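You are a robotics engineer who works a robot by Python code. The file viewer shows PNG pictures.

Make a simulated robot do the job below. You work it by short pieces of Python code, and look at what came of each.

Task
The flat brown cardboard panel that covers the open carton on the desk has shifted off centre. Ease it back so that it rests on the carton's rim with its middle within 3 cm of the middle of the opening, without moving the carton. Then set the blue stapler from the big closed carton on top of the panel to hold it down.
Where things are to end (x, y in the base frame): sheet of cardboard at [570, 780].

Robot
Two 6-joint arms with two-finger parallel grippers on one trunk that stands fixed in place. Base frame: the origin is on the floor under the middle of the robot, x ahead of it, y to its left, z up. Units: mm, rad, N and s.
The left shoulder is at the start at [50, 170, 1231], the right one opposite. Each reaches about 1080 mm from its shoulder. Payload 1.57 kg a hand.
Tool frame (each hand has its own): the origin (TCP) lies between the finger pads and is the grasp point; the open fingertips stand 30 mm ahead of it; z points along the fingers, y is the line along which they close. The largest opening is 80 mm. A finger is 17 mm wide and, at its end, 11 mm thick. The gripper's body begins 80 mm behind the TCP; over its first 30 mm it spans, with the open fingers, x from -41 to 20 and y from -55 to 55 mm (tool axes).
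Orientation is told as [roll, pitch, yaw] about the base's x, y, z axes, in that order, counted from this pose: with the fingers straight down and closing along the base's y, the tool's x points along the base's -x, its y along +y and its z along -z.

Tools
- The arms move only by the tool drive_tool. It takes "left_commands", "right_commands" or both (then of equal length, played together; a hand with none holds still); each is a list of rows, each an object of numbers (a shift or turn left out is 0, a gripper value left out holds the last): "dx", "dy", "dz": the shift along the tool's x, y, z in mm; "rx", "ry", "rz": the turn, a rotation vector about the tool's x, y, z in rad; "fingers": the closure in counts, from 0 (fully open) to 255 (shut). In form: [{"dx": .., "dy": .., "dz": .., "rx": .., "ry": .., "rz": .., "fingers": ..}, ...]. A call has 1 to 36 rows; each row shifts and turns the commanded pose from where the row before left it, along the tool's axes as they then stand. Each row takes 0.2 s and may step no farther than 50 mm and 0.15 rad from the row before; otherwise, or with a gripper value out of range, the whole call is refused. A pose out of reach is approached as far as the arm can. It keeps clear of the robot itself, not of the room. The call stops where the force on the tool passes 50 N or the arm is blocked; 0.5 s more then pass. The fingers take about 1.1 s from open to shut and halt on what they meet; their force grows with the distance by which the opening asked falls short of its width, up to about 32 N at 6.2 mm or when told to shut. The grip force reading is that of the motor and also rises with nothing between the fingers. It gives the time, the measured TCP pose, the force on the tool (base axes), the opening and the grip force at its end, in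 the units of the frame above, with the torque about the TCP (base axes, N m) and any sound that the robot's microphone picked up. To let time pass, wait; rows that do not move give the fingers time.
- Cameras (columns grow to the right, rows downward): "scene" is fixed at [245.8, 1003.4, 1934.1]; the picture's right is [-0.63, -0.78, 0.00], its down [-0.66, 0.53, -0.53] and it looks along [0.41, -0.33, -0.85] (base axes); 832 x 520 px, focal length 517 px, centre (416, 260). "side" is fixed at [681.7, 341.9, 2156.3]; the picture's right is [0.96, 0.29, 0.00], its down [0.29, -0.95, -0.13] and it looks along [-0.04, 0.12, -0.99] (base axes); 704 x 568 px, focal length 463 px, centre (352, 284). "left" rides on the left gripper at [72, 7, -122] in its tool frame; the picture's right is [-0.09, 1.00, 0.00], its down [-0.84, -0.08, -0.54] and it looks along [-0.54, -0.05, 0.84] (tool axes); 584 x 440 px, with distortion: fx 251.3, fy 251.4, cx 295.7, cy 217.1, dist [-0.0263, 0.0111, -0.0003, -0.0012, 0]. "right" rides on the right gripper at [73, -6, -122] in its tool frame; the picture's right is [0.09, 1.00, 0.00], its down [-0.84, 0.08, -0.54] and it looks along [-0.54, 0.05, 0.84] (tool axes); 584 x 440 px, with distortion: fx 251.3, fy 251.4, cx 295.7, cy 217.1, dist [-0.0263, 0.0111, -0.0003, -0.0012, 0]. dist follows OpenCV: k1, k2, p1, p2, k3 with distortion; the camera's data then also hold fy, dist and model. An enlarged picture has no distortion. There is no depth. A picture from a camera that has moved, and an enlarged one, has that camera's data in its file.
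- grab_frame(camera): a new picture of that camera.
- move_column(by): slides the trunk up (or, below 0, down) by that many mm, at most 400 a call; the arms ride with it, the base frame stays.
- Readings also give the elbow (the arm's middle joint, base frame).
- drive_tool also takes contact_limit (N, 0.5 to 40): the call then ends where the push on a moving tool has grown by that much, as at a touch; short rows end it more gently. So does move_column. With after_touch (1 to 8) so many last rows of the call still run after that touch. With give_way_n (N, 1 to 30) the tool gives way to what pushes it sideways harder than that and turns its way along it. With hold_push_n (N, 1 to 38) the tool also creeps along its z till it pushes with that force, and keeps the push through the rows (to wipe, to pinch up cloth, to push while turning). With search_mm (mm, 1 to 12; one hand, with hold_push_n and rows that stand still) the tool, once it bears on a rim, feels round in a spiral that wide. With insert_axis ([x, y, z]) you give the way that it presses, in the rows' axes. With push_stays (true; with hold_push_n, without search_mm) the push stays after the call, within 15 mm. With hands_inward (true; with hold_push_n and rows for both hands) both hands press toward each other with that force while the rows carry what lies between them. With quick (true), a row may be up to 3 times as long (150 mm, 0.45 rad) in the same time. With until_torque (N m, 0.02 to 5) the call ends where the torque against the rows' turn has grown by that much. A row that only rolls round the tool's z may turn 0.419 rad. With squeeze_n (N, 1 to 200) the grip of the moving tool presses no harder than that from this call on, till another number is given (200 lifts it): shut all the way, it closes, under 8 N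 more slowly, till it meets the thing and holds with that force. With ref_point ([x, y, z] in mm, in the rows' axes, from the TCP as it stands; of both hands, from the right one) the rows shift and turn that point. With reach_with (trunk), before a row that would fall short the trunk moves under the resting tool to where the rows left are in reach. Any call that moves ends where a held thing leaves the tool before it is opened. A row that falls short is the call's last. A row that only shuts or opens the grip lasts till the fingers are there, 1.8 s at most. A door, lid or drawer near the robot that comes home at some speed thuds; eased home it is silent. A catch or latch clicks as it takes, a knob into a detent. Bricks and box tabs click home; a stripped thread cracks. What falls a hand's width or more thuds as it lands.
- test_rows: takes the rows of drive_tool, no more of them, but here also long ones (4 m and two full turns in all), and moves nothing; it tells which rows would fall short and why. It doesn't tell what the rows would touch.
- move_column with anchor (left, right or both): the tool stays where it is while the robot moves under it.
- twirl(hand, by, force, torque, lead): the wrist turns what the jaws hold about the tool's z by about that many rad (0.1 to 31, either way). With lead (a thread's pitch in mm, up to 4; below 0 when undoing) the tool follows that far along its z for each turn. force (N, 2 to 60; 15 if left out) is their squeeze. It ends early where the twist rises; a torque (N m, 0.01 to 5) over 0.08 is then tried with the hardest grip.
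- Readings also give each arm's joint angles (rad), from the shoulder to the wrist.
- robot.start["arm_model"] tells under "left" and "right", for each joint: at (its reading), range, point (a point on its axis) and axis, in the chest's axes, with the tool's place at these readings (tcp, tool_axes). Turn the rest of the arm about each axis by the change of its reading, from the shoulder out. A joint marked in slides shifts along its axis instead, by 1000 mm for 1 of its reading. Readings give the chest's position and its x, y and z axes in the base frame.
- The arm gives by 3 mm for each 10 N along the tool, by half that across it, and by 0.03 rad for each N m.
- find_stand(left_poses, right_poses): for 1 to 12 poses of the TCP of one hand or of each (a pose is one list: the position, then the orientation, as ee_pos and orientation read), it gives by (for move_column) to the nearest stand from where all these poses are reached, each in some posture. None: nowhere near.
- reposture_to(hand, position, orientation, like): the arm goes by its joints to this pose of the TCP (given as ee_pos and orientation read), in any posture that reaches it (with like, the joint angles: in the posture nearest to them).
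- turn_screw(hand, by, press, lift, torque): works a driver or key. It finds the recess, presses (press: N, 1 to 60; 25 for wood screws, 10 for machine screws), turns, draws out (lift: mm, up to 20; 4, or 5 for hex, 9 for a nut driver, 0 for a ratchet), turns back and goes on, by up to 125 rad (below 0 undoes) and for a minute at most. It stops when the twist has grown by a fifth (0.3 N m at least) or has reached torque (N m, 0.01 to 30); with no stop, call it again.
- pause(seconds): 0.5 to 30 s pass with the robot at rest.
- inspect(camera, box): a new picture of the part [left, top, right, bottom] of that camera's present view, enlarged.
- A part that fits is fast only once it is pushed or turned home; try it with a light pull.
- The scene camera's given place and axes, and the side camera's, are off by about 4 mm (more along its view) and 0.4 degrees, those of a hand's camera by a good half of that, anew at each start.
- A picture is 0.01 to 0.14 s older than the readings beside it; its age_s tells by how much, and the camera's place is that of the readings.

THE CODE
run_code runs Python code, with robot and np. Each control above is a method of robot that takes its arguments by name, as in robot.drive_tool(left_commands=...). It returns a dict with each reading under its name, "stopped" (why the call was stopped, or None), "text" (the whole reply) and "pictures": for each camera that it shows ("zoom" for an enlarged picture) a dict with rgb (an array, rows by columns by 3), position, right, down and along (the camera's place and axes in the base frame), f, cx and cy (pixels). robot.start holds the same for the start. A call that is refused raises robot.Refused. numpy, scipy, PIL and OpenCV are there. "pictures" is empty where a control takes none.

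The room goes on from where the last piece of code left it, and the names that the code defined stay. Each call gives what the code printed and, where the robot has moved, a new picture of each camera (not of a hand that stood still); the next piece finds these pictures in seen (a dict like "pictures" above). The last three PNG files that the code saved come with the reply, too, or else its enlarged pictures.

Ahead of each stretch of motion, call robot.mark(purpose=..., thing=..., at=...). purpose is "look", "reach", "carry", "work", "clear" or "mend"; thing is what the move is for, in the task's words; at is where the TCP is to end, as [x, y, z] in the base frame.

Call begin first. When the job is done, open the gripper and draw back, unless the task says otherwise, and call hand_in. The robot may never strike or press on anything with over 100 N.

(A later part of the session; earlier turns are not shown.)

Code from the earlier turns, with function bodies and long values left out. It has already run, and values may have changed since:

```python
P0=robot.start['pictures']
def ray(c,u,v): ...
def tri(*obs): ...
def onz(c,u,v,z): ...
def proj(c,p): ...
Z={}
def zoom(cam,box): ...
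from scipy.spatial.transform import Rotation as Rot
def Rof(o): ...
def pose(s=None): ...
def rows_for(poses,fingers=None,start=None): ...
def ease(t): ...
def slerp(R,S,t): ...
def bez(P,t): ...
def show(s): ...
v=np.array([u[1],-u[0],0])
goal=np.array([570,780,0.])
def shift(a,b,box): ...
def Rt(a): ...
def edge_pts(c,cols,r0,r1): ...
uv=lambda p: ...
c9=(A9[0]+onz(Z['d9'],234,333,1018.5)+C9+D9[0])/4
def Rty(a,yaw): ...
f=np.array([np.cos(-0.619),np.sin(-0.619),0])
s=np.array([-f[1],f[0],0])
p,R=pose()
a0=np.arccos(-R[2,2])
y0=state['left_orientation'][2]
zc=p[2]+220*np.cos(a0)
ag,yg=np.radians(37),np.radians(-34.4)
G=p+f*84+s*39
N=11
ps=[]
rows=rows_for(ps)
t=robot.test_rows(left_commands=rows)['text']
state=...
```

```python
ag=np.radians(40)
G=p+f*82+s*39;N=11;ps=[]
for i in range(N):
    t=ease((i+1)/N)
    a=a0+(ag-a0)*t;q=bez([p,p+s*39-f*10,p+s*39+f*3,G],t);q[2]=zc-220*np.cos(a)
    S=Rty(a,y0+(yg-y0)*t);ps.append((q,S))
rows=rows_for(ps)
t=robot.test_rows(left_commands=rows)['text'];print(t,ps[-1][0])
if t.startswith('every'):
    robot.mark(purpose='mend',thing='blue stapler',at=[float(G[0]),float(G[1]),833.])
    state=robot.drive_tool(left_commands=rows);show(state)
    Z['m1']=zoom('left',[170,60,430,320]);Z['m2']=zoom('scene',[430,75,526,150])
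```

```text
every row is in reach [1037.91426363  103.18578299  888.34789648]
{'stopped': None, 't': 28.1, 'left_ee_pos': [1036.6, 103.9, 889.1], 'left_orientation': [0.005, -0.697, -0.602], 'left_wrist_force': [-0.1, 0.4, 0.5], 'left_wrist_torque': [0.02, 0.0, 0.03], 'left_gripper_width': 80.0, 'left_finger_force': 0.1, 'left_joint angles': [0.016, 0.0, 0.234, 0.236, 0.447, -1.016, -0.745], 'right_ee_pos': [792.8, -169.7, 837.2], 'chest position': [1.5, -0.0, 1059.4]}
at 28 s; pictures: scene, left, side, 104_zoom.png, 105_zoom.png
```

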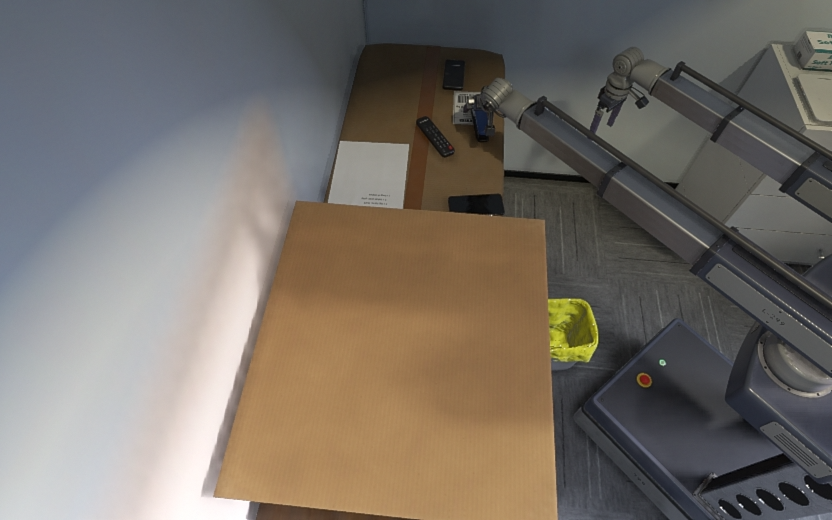

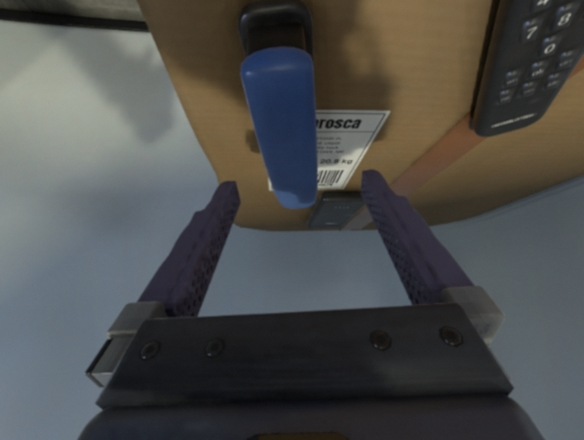

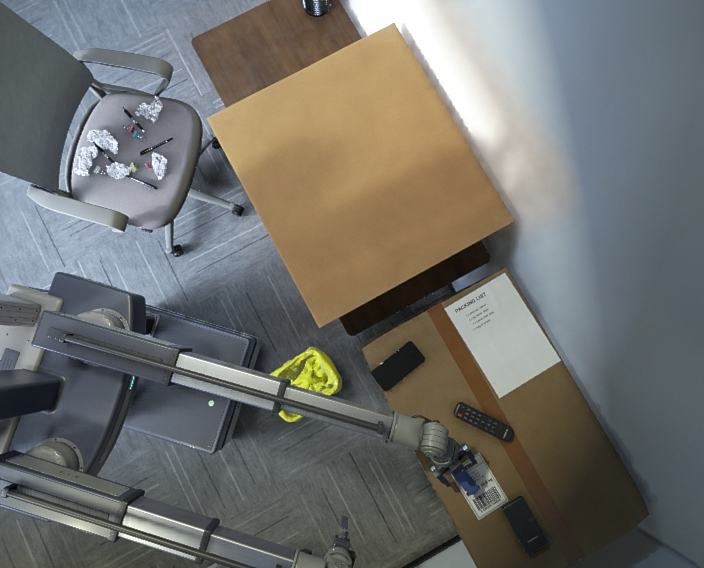

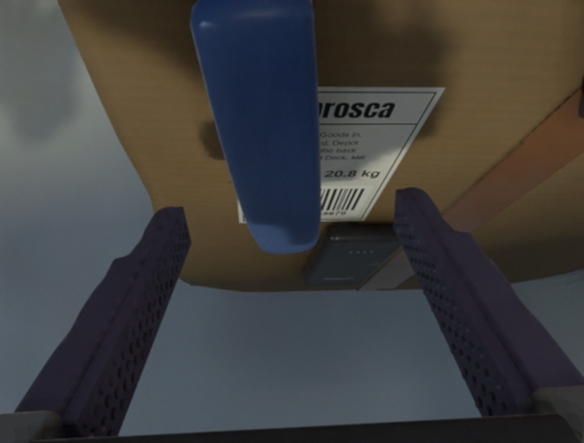

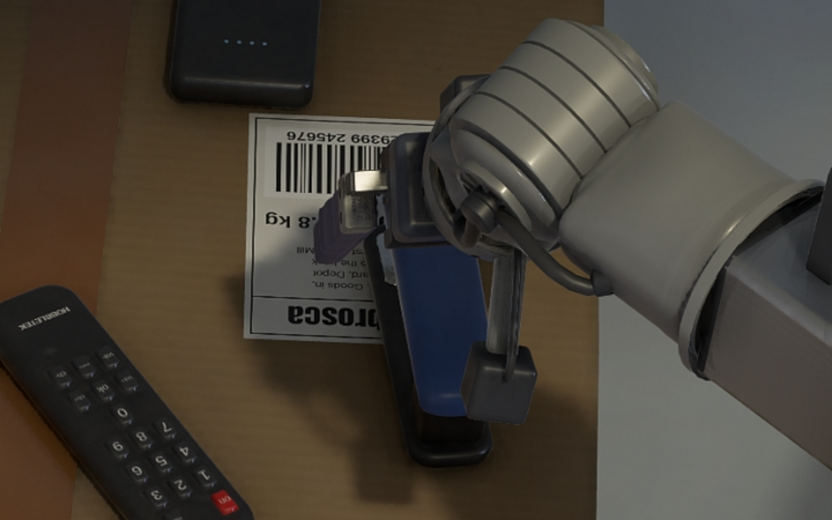

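```python
lc=seen['left']
print('label corner',tri((Z['m1'],445,87),(Z['st_l'],355,390)),tri((Z['m1'],445,87),(Z['st_l'],355,390),(Z['rem_l2'],170,361)))
print('heel',tri((lc,274,3),(Z['k4'],282,45)))
p,R=pose();y0=state['left_orientation'][2];f=np.array([np.cos(y0),np.sin(y0),0]);s=np.array([-f[1],f[0],0])
for n,px,z in (('heel base',(274,3),803),('bl',(240,20),808),('br',(311,14),808),('tl',(241,70),832),('tr',(313,62),832),('ml',(256,135),846),('mr',(316,130),846),('nl',(277,198),855),('nr',(316,196),855),('nose',(297,208),855)):
    q=onz(lc,*px,z);print(n,q,round((q-p)@f,1),round((q-p)@s,1))
```

```text
label corner (array([1118.9,  149. ,  794.7]), [0.7, 0.7]) (array([1110.2,  150.1,  802. ]), [1.1, 0.9, 0.6])
heel (array([996.8, 132. , 797.8]), [0.2, 0.2])
heel base [994.4 133.9 803. ] -51.8 0.8
bl [986.8 118.4 808. ] -49.3 -16.3
br [1007.   146.1  808. ] -48.3 18.0
tl [991.5 113.7 832. ] -42.7 -17.5
tr [1010.9  142.2  832. ] -42.9 17.0
ml [1017.8   95.8  846. ] -10.9 -17.3
mr [1038.   124.1  846. ] -10.3 17.4
nl [1081.9   53.2  855. ] 66.0 -16.1
nr [1103.2   79.3  855. ] 68.8 17.4
nose [1115.2   49.   855. ] 95.9 -0.7
at 28 s; pictures: none, as the robot has not moved
```

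```python
robot.mark(purpose='reach',thing='blue stapler',at=[1037,104,832])
state=robot.move_column(by=-57);show(state)
Z['n1']=zoom('left',[170,60,430,320]);Z['n2']=zoom('scene',[430,75,526,150])
```

```text
{'stopped': None, 't': 29.4, 'left_ee_pos': [1036.6, 104.8, 832.6], 'left_orientation': [0.004, -0.698, -0.602], 'left_wrist_force': [-0.5, -0.3, -0.8], 'left_wrist_torque': [0.03, -0.02, -0.01], 'left_gripper_width': 80.0, 'left_finger_force': 0.1, 'left_joint angles': [0.016, 0.0, 0.234, 0.236, 0.449, -1.014, -0.745], 'right_ee_pos': [792.8, -169.6, 779.5], 'chest position': [2.2, 0.0, 1002.0]}
at 29 s; pictures: scene, right, left, side, 108_zoom.png, 109_zoom.png
```

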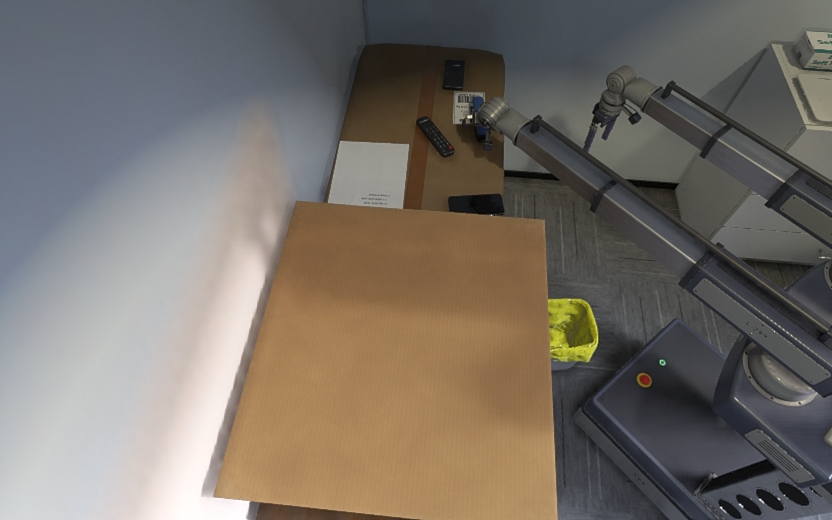

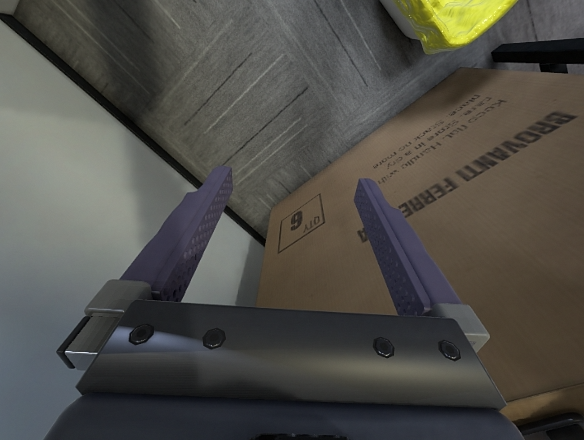

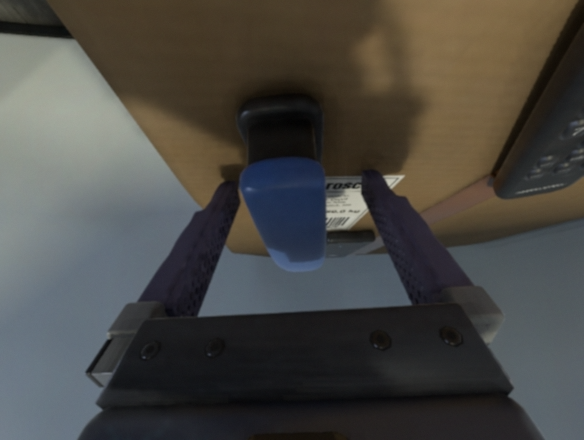

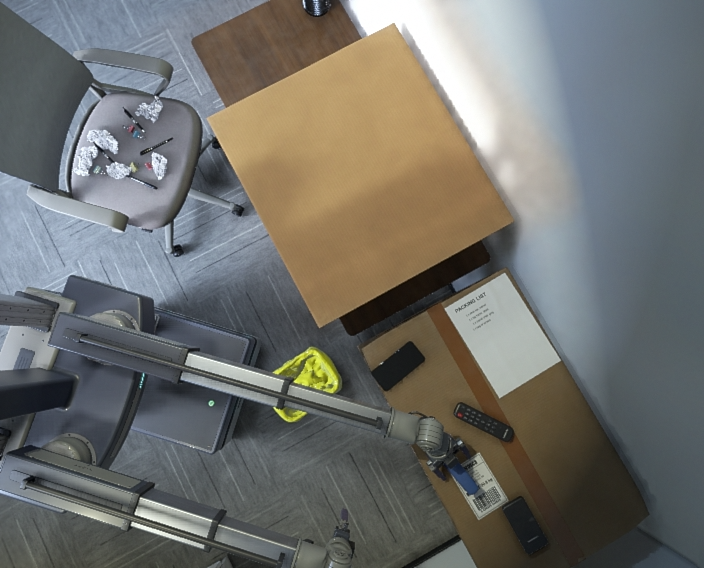

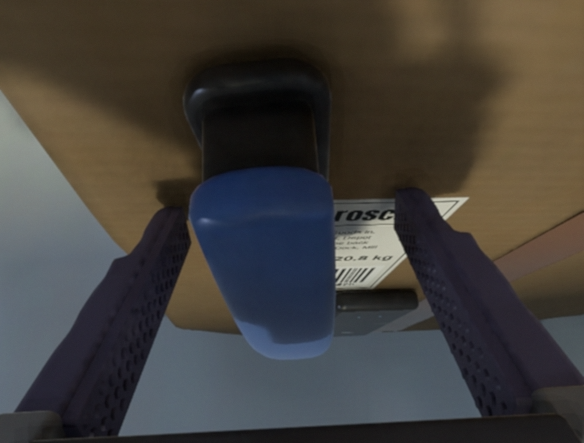

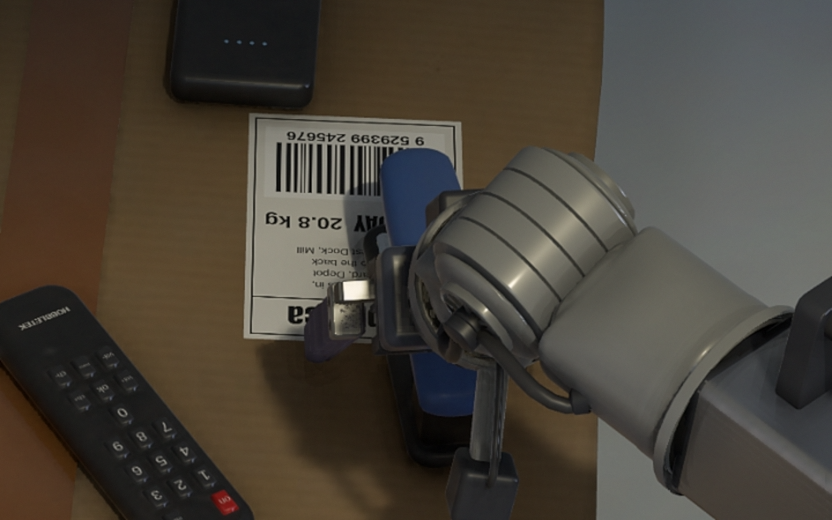

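```python
print('label corner',tri((Z['m1'],445,87),(Z['n1'],469,197)))
state=robot.drive_tool(left_commands=[{'fingers':255}],squeeze_n=30);show(state)
Z['o1']=zoom('left',[170,60,430,320])
```

```text
label corner (array([1111. ,  150.5,  801.2]), [0.5, 0.5])
{'stopped': None, 't': 31.3, 'left_ee_pos': [1036.7, 104.5, 832.5], 'left_orientation': [0.0, -0.698, -0.601], 'left_wrist_force': [-0.8, -1.7, 0.7], 'left_wrist_torque': [0.04, 0.01, 0.01], 'left_gripper_width': 37.2, 'left_finger_force': 31.8, 'left_joint angles': [0.016, 0.0, 0.234, 0.236, 0.45, -1.018, -0.747], 'right_ee_pos': [792.9, -169.7, 779.3], 'chest position': [2.2, -0.1, 1001.9]}
at 31 s; pictures: scene, left, side, 112_zoom.png
```

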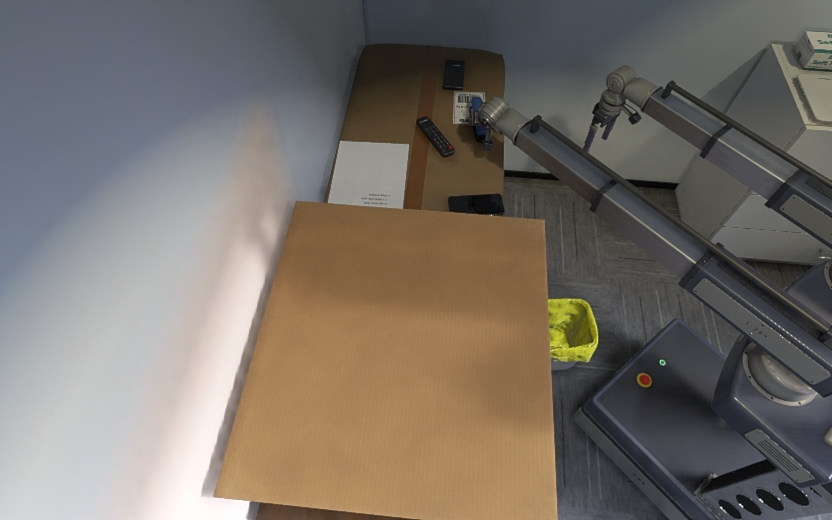

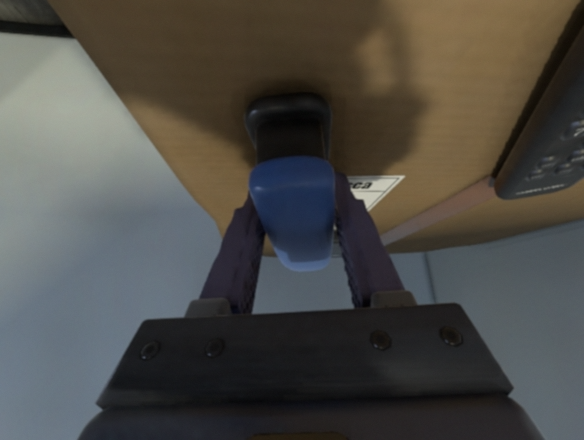

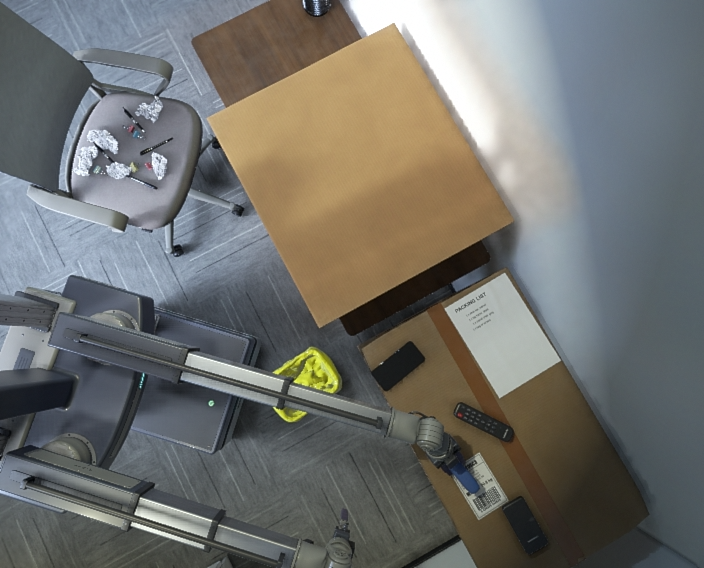

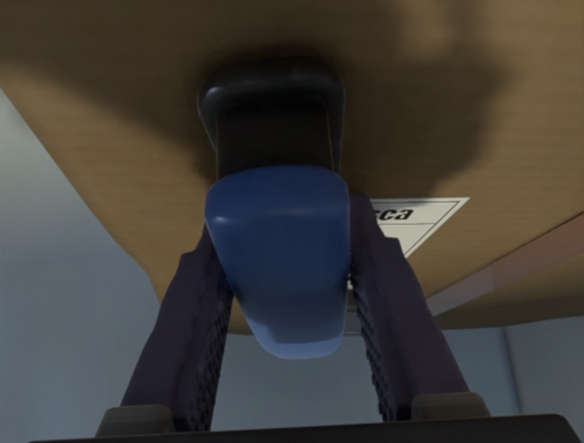

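```python
robot.mark(purpose='carry',thing='blue stapler',at=[570,775,1047])
state=robot.move_column(by=250);show(state)
Z['p1']=zoom('left',[170,60,430,320])
```

```text
{'stopped': None, 't': 34.7, 'left_ee_pos': [1037.3, 103.2, 1082.2], 'left_orientation': [0.003, -0.696, -0.598], 'left_wrist_force': [0.1, 0.6, -2.5], 'left_wrist_torque': [0.05, 0.02, -0.01], 'left_gripper_width': 37.2, 'left_finger_force': 32.3, 'left_joint angles': [0.016, 0.0, 0.234, 0.236, 0.45, -1.018, -0.745], 'right_ee_pos': [793.8, -171.1, 1029.9], 'chest position': [1.2, -0.1, 1251.9]}
at 35 s; pictures: scene, right, left, side, 115_zoom.png
```

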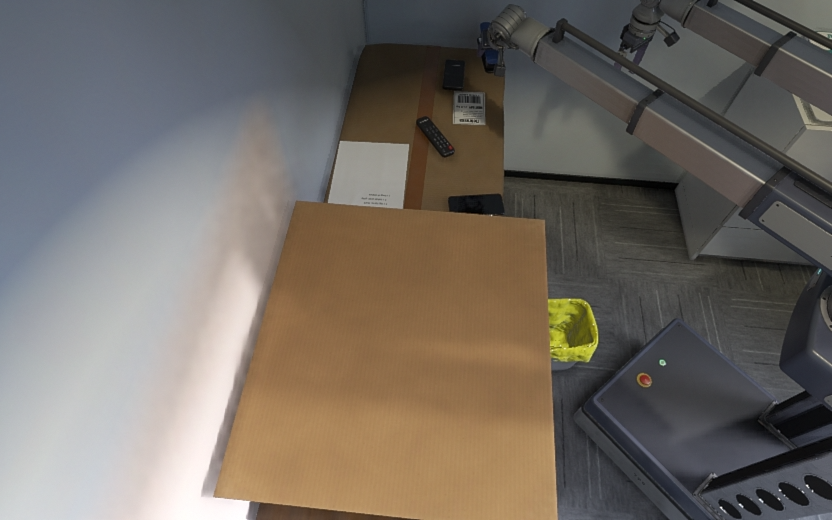

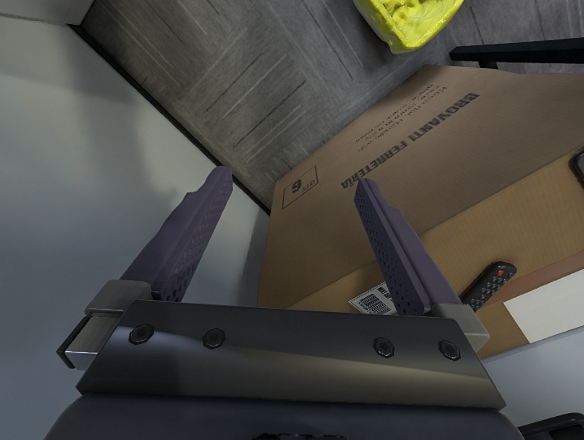

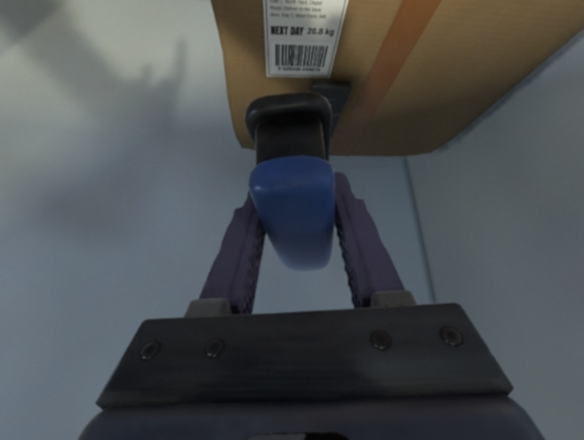

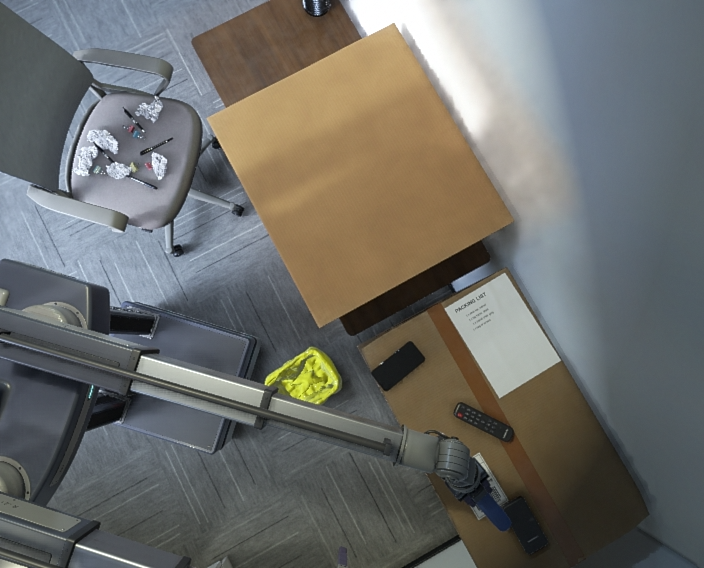

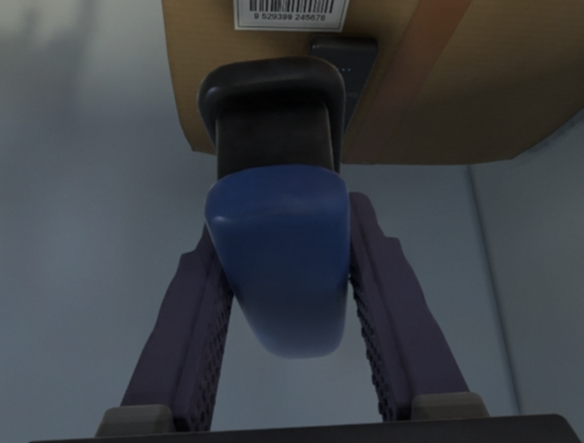

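```python
p,R=pose()
yt=np.arctan2(v[1],v[0]);y0=state['left_orientation'][2]
T=np.array([569.,776,p[2]])-v*18;N=27;ps=[]
for i in range(N):
    t=ease((i+1)/N)
    ps.append((p+(T-p)*t,Rot.from_euler('z',(yt-y0)*t).as_matrix()@R))
rows=rows_for(ps)
t=robot.test_rows(left_commands=rows)['text'];print(t,T)
if t.startswith('every'):
    robot.mark(purpose='carry',thing='blue stapler',at=[float(T[0]),float(T[1]),1047.])
    state=robot.drive_tool(left_commands=rows);show(state)
    Z['q1']=zoom('left',[170,60,430,320]);Z['q2']=zoom('scene',[340,250,500,370])
```

```text
every row is in reach [ 556.34429136  763.20027192 1082.2       ]
{'stopped': None, 't': 38.7, 'left_ee_pos': [695.5, 578.6, 1081.6], 'left_orientation': [0.004, -0.696, 0.398], 'left_wrist_force': [0.2, -0.5, -3.3], 'left_wrist_torque': [0.02, 0.02, 0.01], 'left_gripper_width': 37.2, 'left_finger_force': 31.9, 'left_joint angles': [0.6, 0.0, 0.112, 0.112, 0.164, -0.89, -0.26], 'right_ee_pos': [792.7, -170.5, 1030.0], 'chest position': [1.4, 0.3, 1251.9]}
at 39 s; pictures: scene, left, side, 119_zoom.png, 120_zoom.png
```

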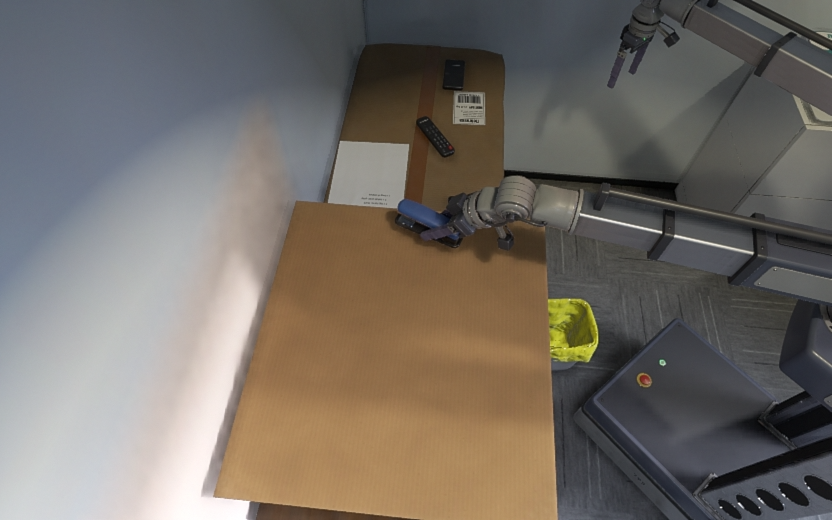

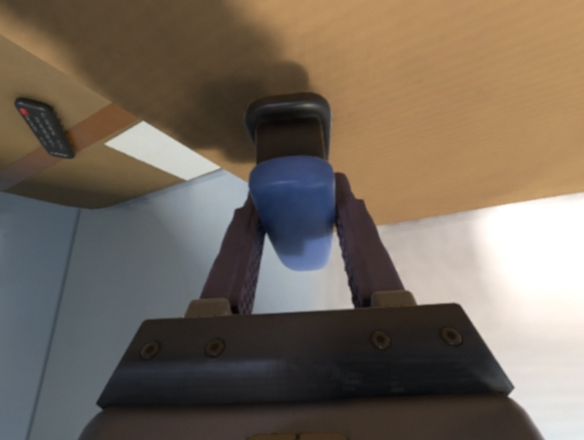

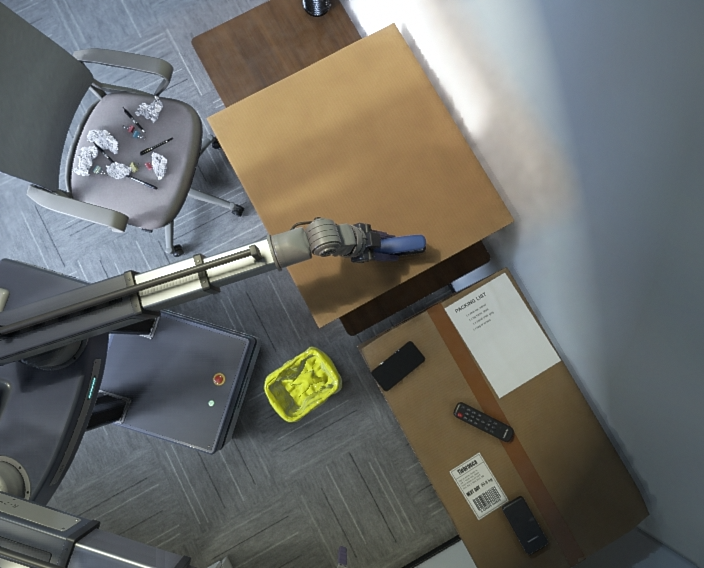

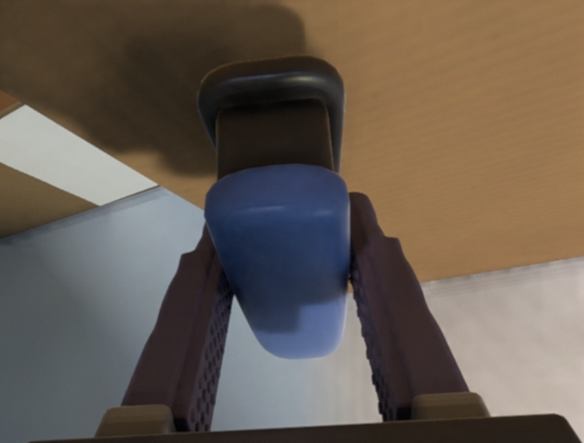

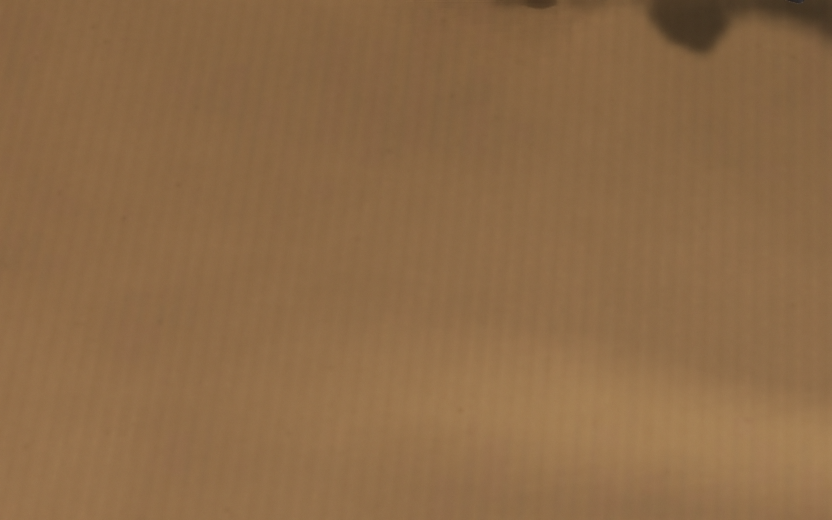

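```python
print(state['text'])
print(len(rows),[round(np.linalg.norm(q-pose()[0])) for q,_ in ps])
```

```text
t: 38.7
left_ee_pos: [695.5, 578.6, 1081.6]
left_orientation: [0.004, -0.696, 0.398]
left_wrist_force: [0.2, -0.5, -3.3]
left_wrist_torque: [0.02, 0.02, 0.01]
left_gripper_width: 37.2
left_finger_force: 31.9
left_joint angles: [0.6, 0.0, 0.112, 0.112, 0.164, -0.89, -0.26]
left_elbow: [479.9, 466.0, 1252.9]
left hand out of reach, approached as far as the arm can: row 18 (row 18: the arm can't take that pose from this posture; short by 21.0 mm and 0.035 rad)
right_ee_pos: [792.7, -170.5, 1030.0]
right_orientation: [-0.002, 0.0, -0.004]
right_wrist_force: [-0.3, 0.9, 0.1]
right_wrist_torque: [0.01, 0.01, 0.01]
right_gripper_width: 79.8
right_finger_force: 0.2
right_joint angles: [0.0, 0.0, 0.171, 0.171, 0.0, -1.571, 0.0]
right_elbow: [689.5, -169.9, 1253.5]
left joints allow a turn about the tool's z of: [2.618, -3.142]
trunk travel left (down, up): [-757.0, 213.0]
chest position: [1.4, 0.3, 1251.9]
chest axes: [[1.0, 0.0, -0.0009], [0.0, 1.0, -0.0005], [0.0009, 0.0005, 1.0]]
27 [582, 573, 558, 537, 512, 482, 449, 413, 374, 332, 289, 245, 200, 155, 109, 65, 22, 20, 59, 95, 128, 158, 183, 203, 218, 228, 231]
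at 39 s; pictures: none, as the robot has not moved
```

```python
p,R=pose();y0=state['left_orientation'][2]
T[2]=p[2];N=12;ps=[]
for i in range(N):
    t=ease((i+1)/N)
    ps.append((p+(T-p)*t,Rot.from_euler('z',(yt-y0)*t).as_matrix()@R))
rows=rows_for(ps)
t=robot.test_rows(left_commands=rows)['text'];print(t,T)
if t.startswith('every'):
    robot.mark(purpose='carry',thing='blue stapler',at=[float(T[0]),float(T[1]),1047.])
    state=robot.drive_tool(left_commands=rows);print(state['text'])
    Z['q1']=zoom('left',[170,60,430,320]);Z['q2']=zoom('scene',[340,250,500,370])
```

```text
every row is in reach [ 556.34429136  763.20027192 1081.6       ]
t: 41.5
left_ee_pos: [554.3, 762.9, 1080.6]
left_orientation: [0.001, -0.694, 0.793]
left_wrist_force: [1.0, 0.3, -2.5]
left_wrist_torque: [-0.06, 0.01, -0.02]
left_gripper_width: 37.2
left_finger_force: 31.8
left_joint angles: [0.881, 0.0, 0.119, 0.119, 0.07, -0.878, -0.113]
left_elbow: [392.6, 585.3, 1251.3]
right_ee_pos: [792.4, -170.2, 1030.2]
right_orientation: [-0.002, 0.0, -0.004]
right_wrist_force: [-0.5, -0.1, 0.1]
right_wrist_torque: [0.03, 0.01, 0.0]
right_gripper_width: 79.8
right_finger_force: 0.0
right_joint angles: [0.002, 0.0, 0.171, 0.171, 0.0, -1.571, 0.0]
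right_elbow: [689.5, -169.9, 1253.5]
left joints allow a turn about the tool's z of: [2.793, -3.142]
trunk travel left (down, up): [-757.0, 213.0]
chest position: [0.8, 0.7, 1250.7]
chest axes: [[1.0, 0.0, -0.0007], [0.0, 1.0, -0.0009], [0.0007, 0.0009, 1.0]]
at 42 s; pictures: scene, left, side, 124_zoom.png, 125_zoom.png
```

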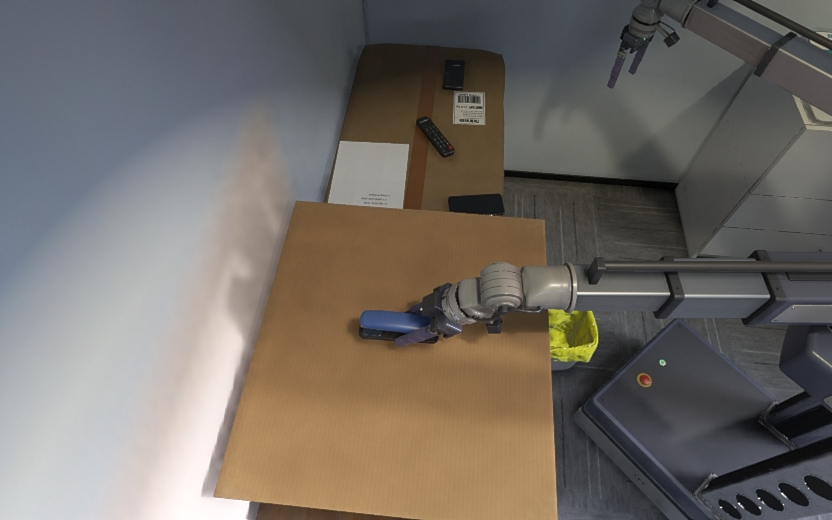

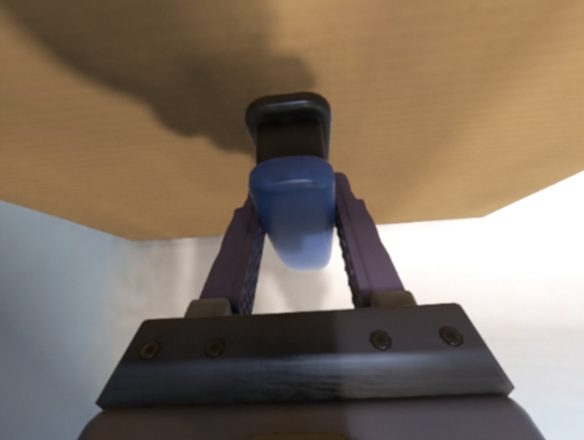

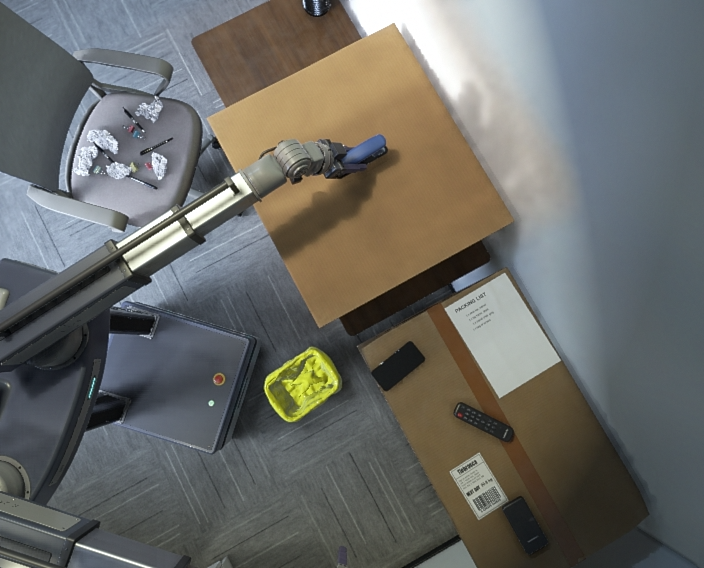

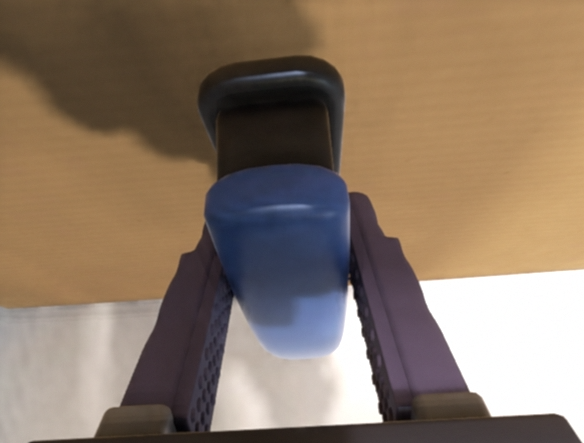

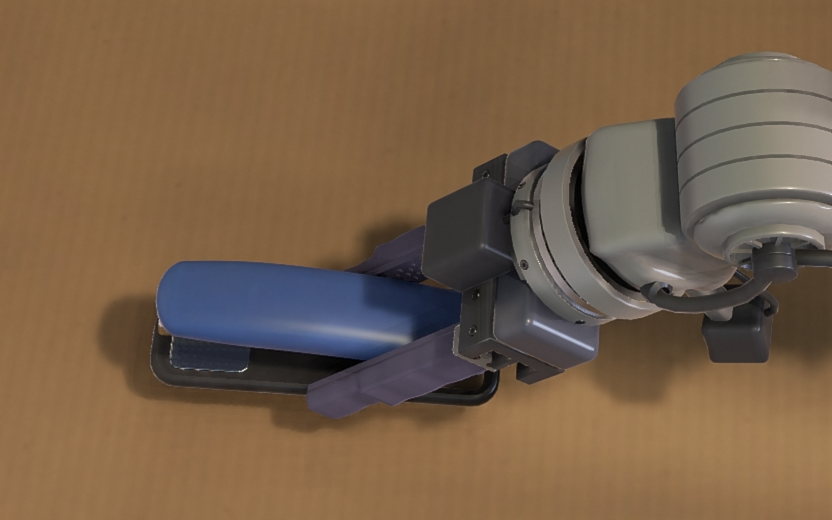

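```python
state=robot.move_column(by=-35,contact_limit=3);print(state['text'])
Z['r1']=zoom('left',[170,60,430,320]);Z['r2']=zoom('scene',[345,290,475,380])
```

```text
t: 44.5
left_ee_pos: [555.1, 762.7, 1047.3]
left_orientation: [0.003, -0.694, 0.793]
left_wrist_force: [0.7, 0.5, 0.5]
left_wrist_torque: [0.0, -0.01, 0.0]
left_gripper_width: 37.2
left_finger_force: 31.5
left_joint angles: [0.881, 0.0, 0.119, 0.119, 0.07, -0.88, -0.113]
left_elbow: [391.6, 587.0, 1220.0]
right_ee_pos: [791.7, -169.4, 997.6]
right_orientation: [-0.002, 0.0, -0.002]
right_wrist_force: [0.1, 0.2, -0.3]
right_wrist_torque: [0.04, 0.04, 0.05]
right_gripper_width: 79.8
right_finger_force: 0.1
right_joint angles: [0.0, 0.0, 0.171, 0.171, 0.0, -1.571, 0.0]
right_elbow: [691.6, -171.1, 1217.2]
trunk travel left (down, up): [-723.0, 247.0]
chest position: [1.0, 1.7, 1217.7]
chest axes: [[1.0, 0.0, -0.0006], [0.0, 1.0, -0.0007], [0.0006, 0.0007, 1.0]]
stopped: the force on the tool changed by as much as was asked; the commanded pose is now the measured one
at 44 s; pictures: scene, right, left, side, 128_zoom.png, 129_zoom.png
```

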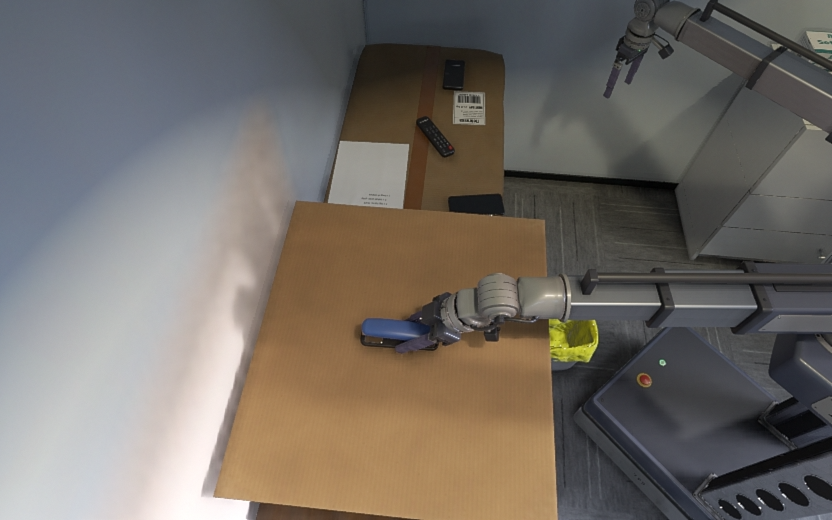

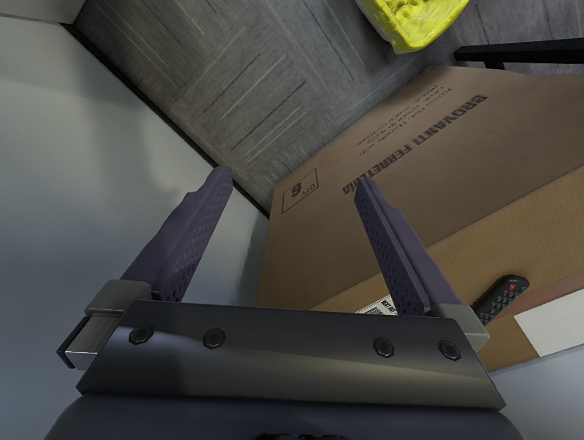

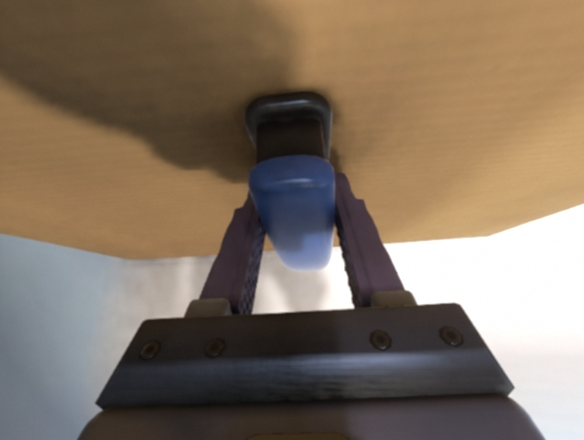

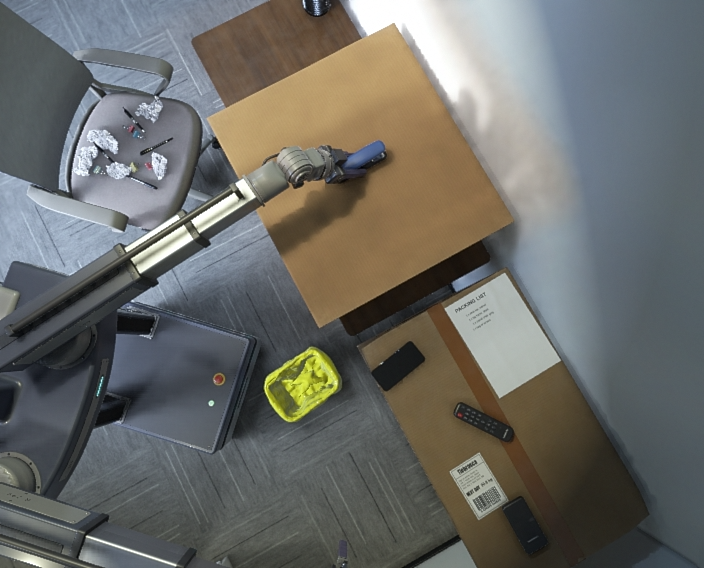

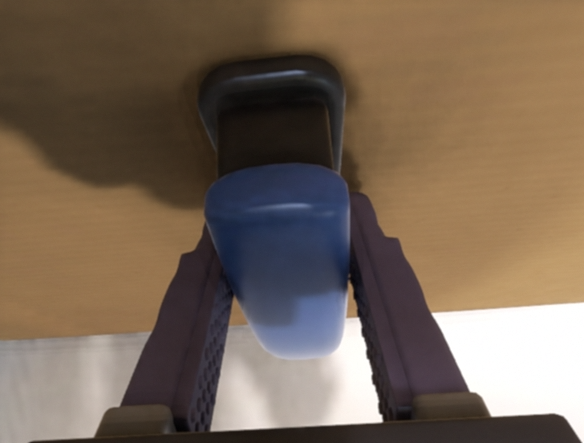

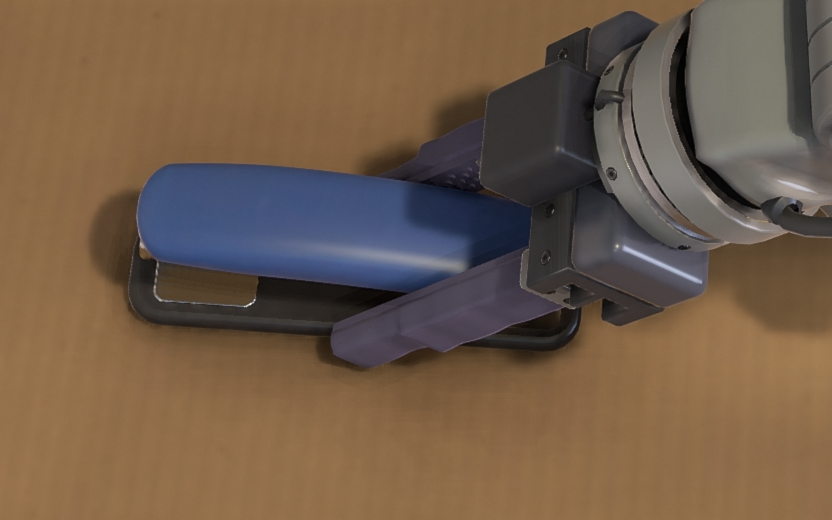

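```python
p,R=pose();a0=np.arccos(-R[2,2]);y0=state['left_orientation'][2];zc=p[2]+220*np.cos(a0)
N=11;ps=[(p,R)]
for i in range(N):
    t=ease((i+1)/N);a=a0+(np.radians(58)-a0)*(1-(1-t)**2)
    q=p-v*165*t;q[2]=zc-220*np.cos(a);ps.append((q,R@(Rty(a0,y0).T@Rty(a,y0))))
rows=rows_for(ps,fingers=0);rows[0]={'fingers':0}
t=robot.test_rows(left_commands=rows)['text'];print(t,ps[-1][0])
if t.startswith('every'):
    robot.mark(purpose='clear',thing='blue stapler',at=ps[-1][0].tolist())
    state=robot.drive_tool(left_commands=rows);print(state['text'])
    Z['s1']=zoom('scene',[345,290,475,380]);Z['c10']=zoom('side',[350,0,430,65]);Z['g10']=zoom('side',[280,290,360,355])
```

```text
every row is in reach [ 439.0893375   645.36915927 1099.82961554]
t: 48.7
left_ee_pos: [437.5, 645.4, 1101.8]
left_orientation: [0.006, -1.014, 0.787]
left_wrist_force: [0.7, 0.4, 0.2]
left_wrist_torque: [0.0, -0.03, 0.03]
left_gripper_width: 79.4
left_finger_force: 0.1
left_joint angles: [0.927, 0.0, 0.012, 0.014, 0.206, -0.569, -0.248]
left_elbow: [243.5, 432.0, 1217.6]
right_ee_pos: [791.5, -169.7, 997.7]
right_orientation: [-0.002, 0.0, -0.002]
right_wrist_force: [-0.3, 0.6, -0.1]
right_wrist_torque: [-0.01, 0.0, 0.0]
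right_gripper_width: 79.8
right_finger_force: 0.1
right_joint angles: [0.0, 0.0, 0.171, 0.171, 0.0, -1.571, 0.0]
right_elbow: [691.6, -171.1, 1217.2]
left joints allow a turn about the tool's z of: [2.618, -3.142]
trunk travel left (down, up): [-723.0, 247.0]
chest position: [0.7, 1.3, 1217.7]
chest axes: [[1.0, 0.0, -0.0003], [0.0, 1.0, -0.0004], [0.0003, 0.0004, 1.0]]
at 49 s; pictures: scene, left, side, 133_zoom.png, 134_zoom.png, 135_zoom.png
```

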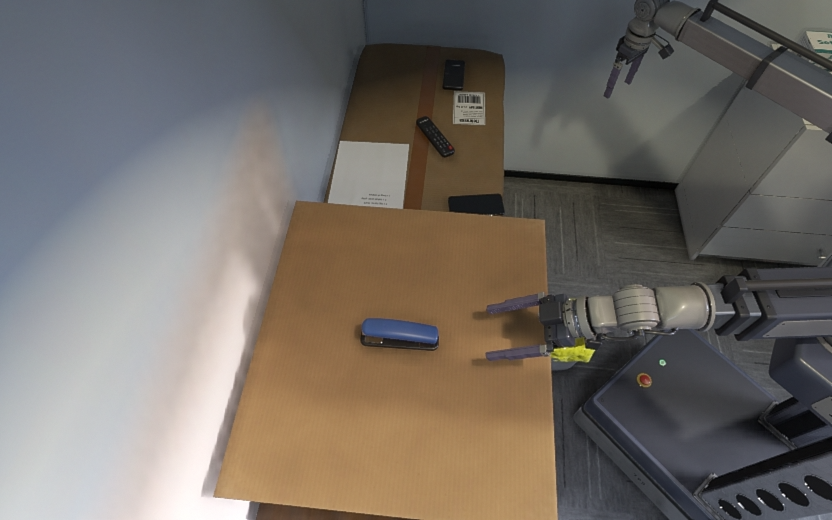

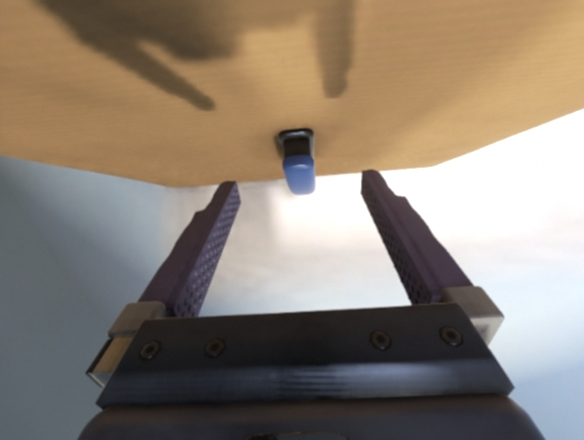

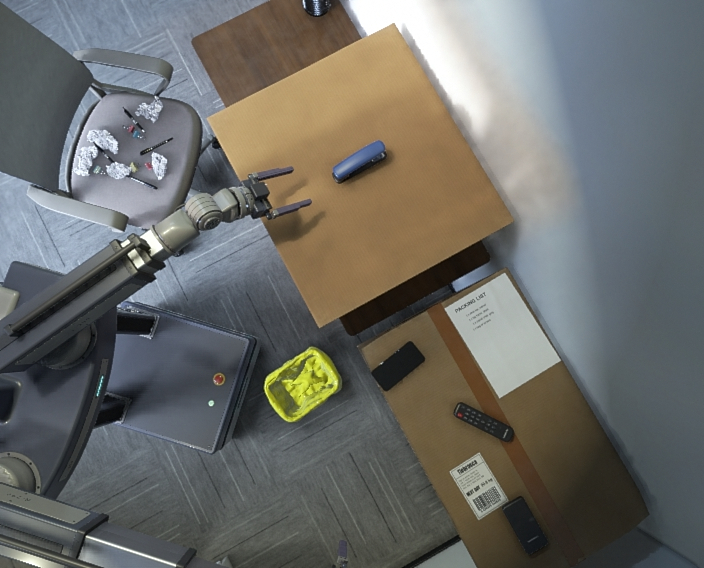

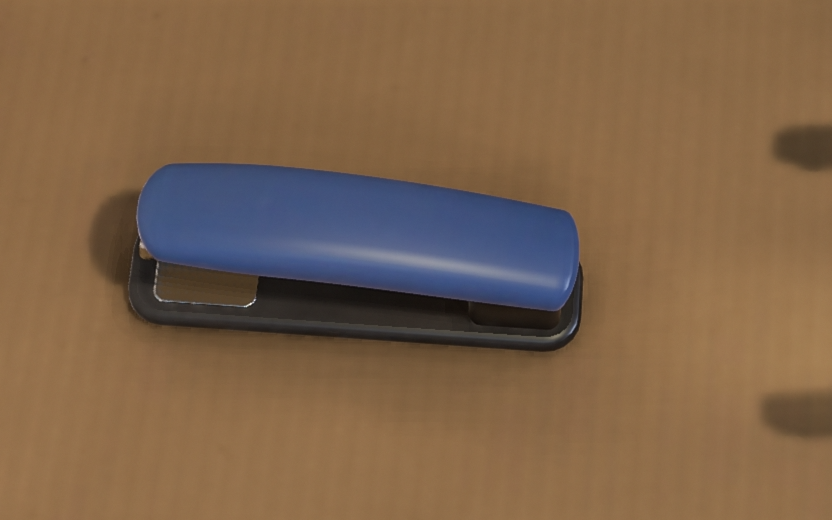

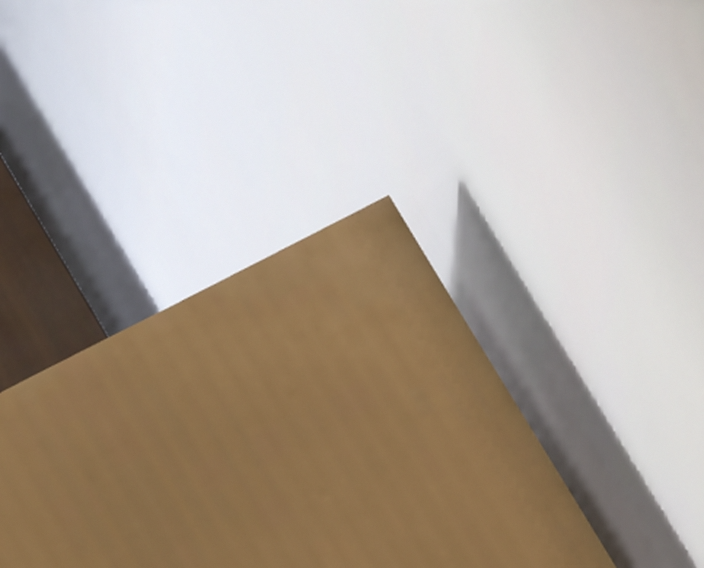

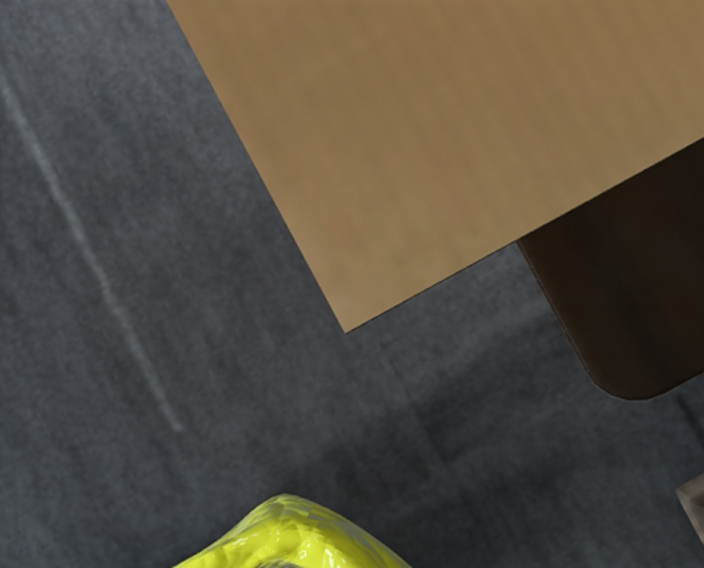

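```python
for cam,boxes in (('side',dict(remote=(450,398,518,445),phone=(368,338,430,393),bank=(500,494,552,558),label=(462,480,500,520),paper=(480,350,565,400),cup=(298,0,335,20),chair=(70,90,180,195),bin=(270,385,335,425))),('scene',dict(remote=(412,112,458,160),bank=(440,56,468,92),label=(450,90,486,126),bin=(566,295,602,335)))):
    print(cam,{k:shift(P0[cam],seen[cam],b) for k,b in boxes.items()})
print('corner A',shift(Z['c9'],Z['c10'],(340,160,430,250)),'corner C',shift(Z['g9'],Z['g10'],(300,280,390,360)),'panel middle',c9[:2],np.linalg.norm(c9[:2]-goal[:2]).round(1))
print('stapler',onz(Z['s1'],355,290,1020))
```

```text
side {'remote': (0, 0, 1.0), 'phone': (2, -55, 0.85), 'bank': (0, 0, 1.0), 'label': (0, 0, 0.84), 'paper': (0, 0, 1.0), 'cup': (0, 0, 0.99), 'chair': (0, 0, 1.0), 'bin': (0, 0, 0.67)}
scene {'remote': (0, 0, 1.0), 'bank': (0, 0, 1.0), 'label': (0, 0, 0.84), 'bin': (-321, -103, 0.47)}
corner A (0, 0, 1.0) corner C (0, 0, 0.99) panel middle [568.475 773.725] 6.5
stapler [ 566.4  785.  1020. ]
at 49 s; pictures: none, as the robot has not moved
```

Request:
hand_in()

```text
Handed in.
```

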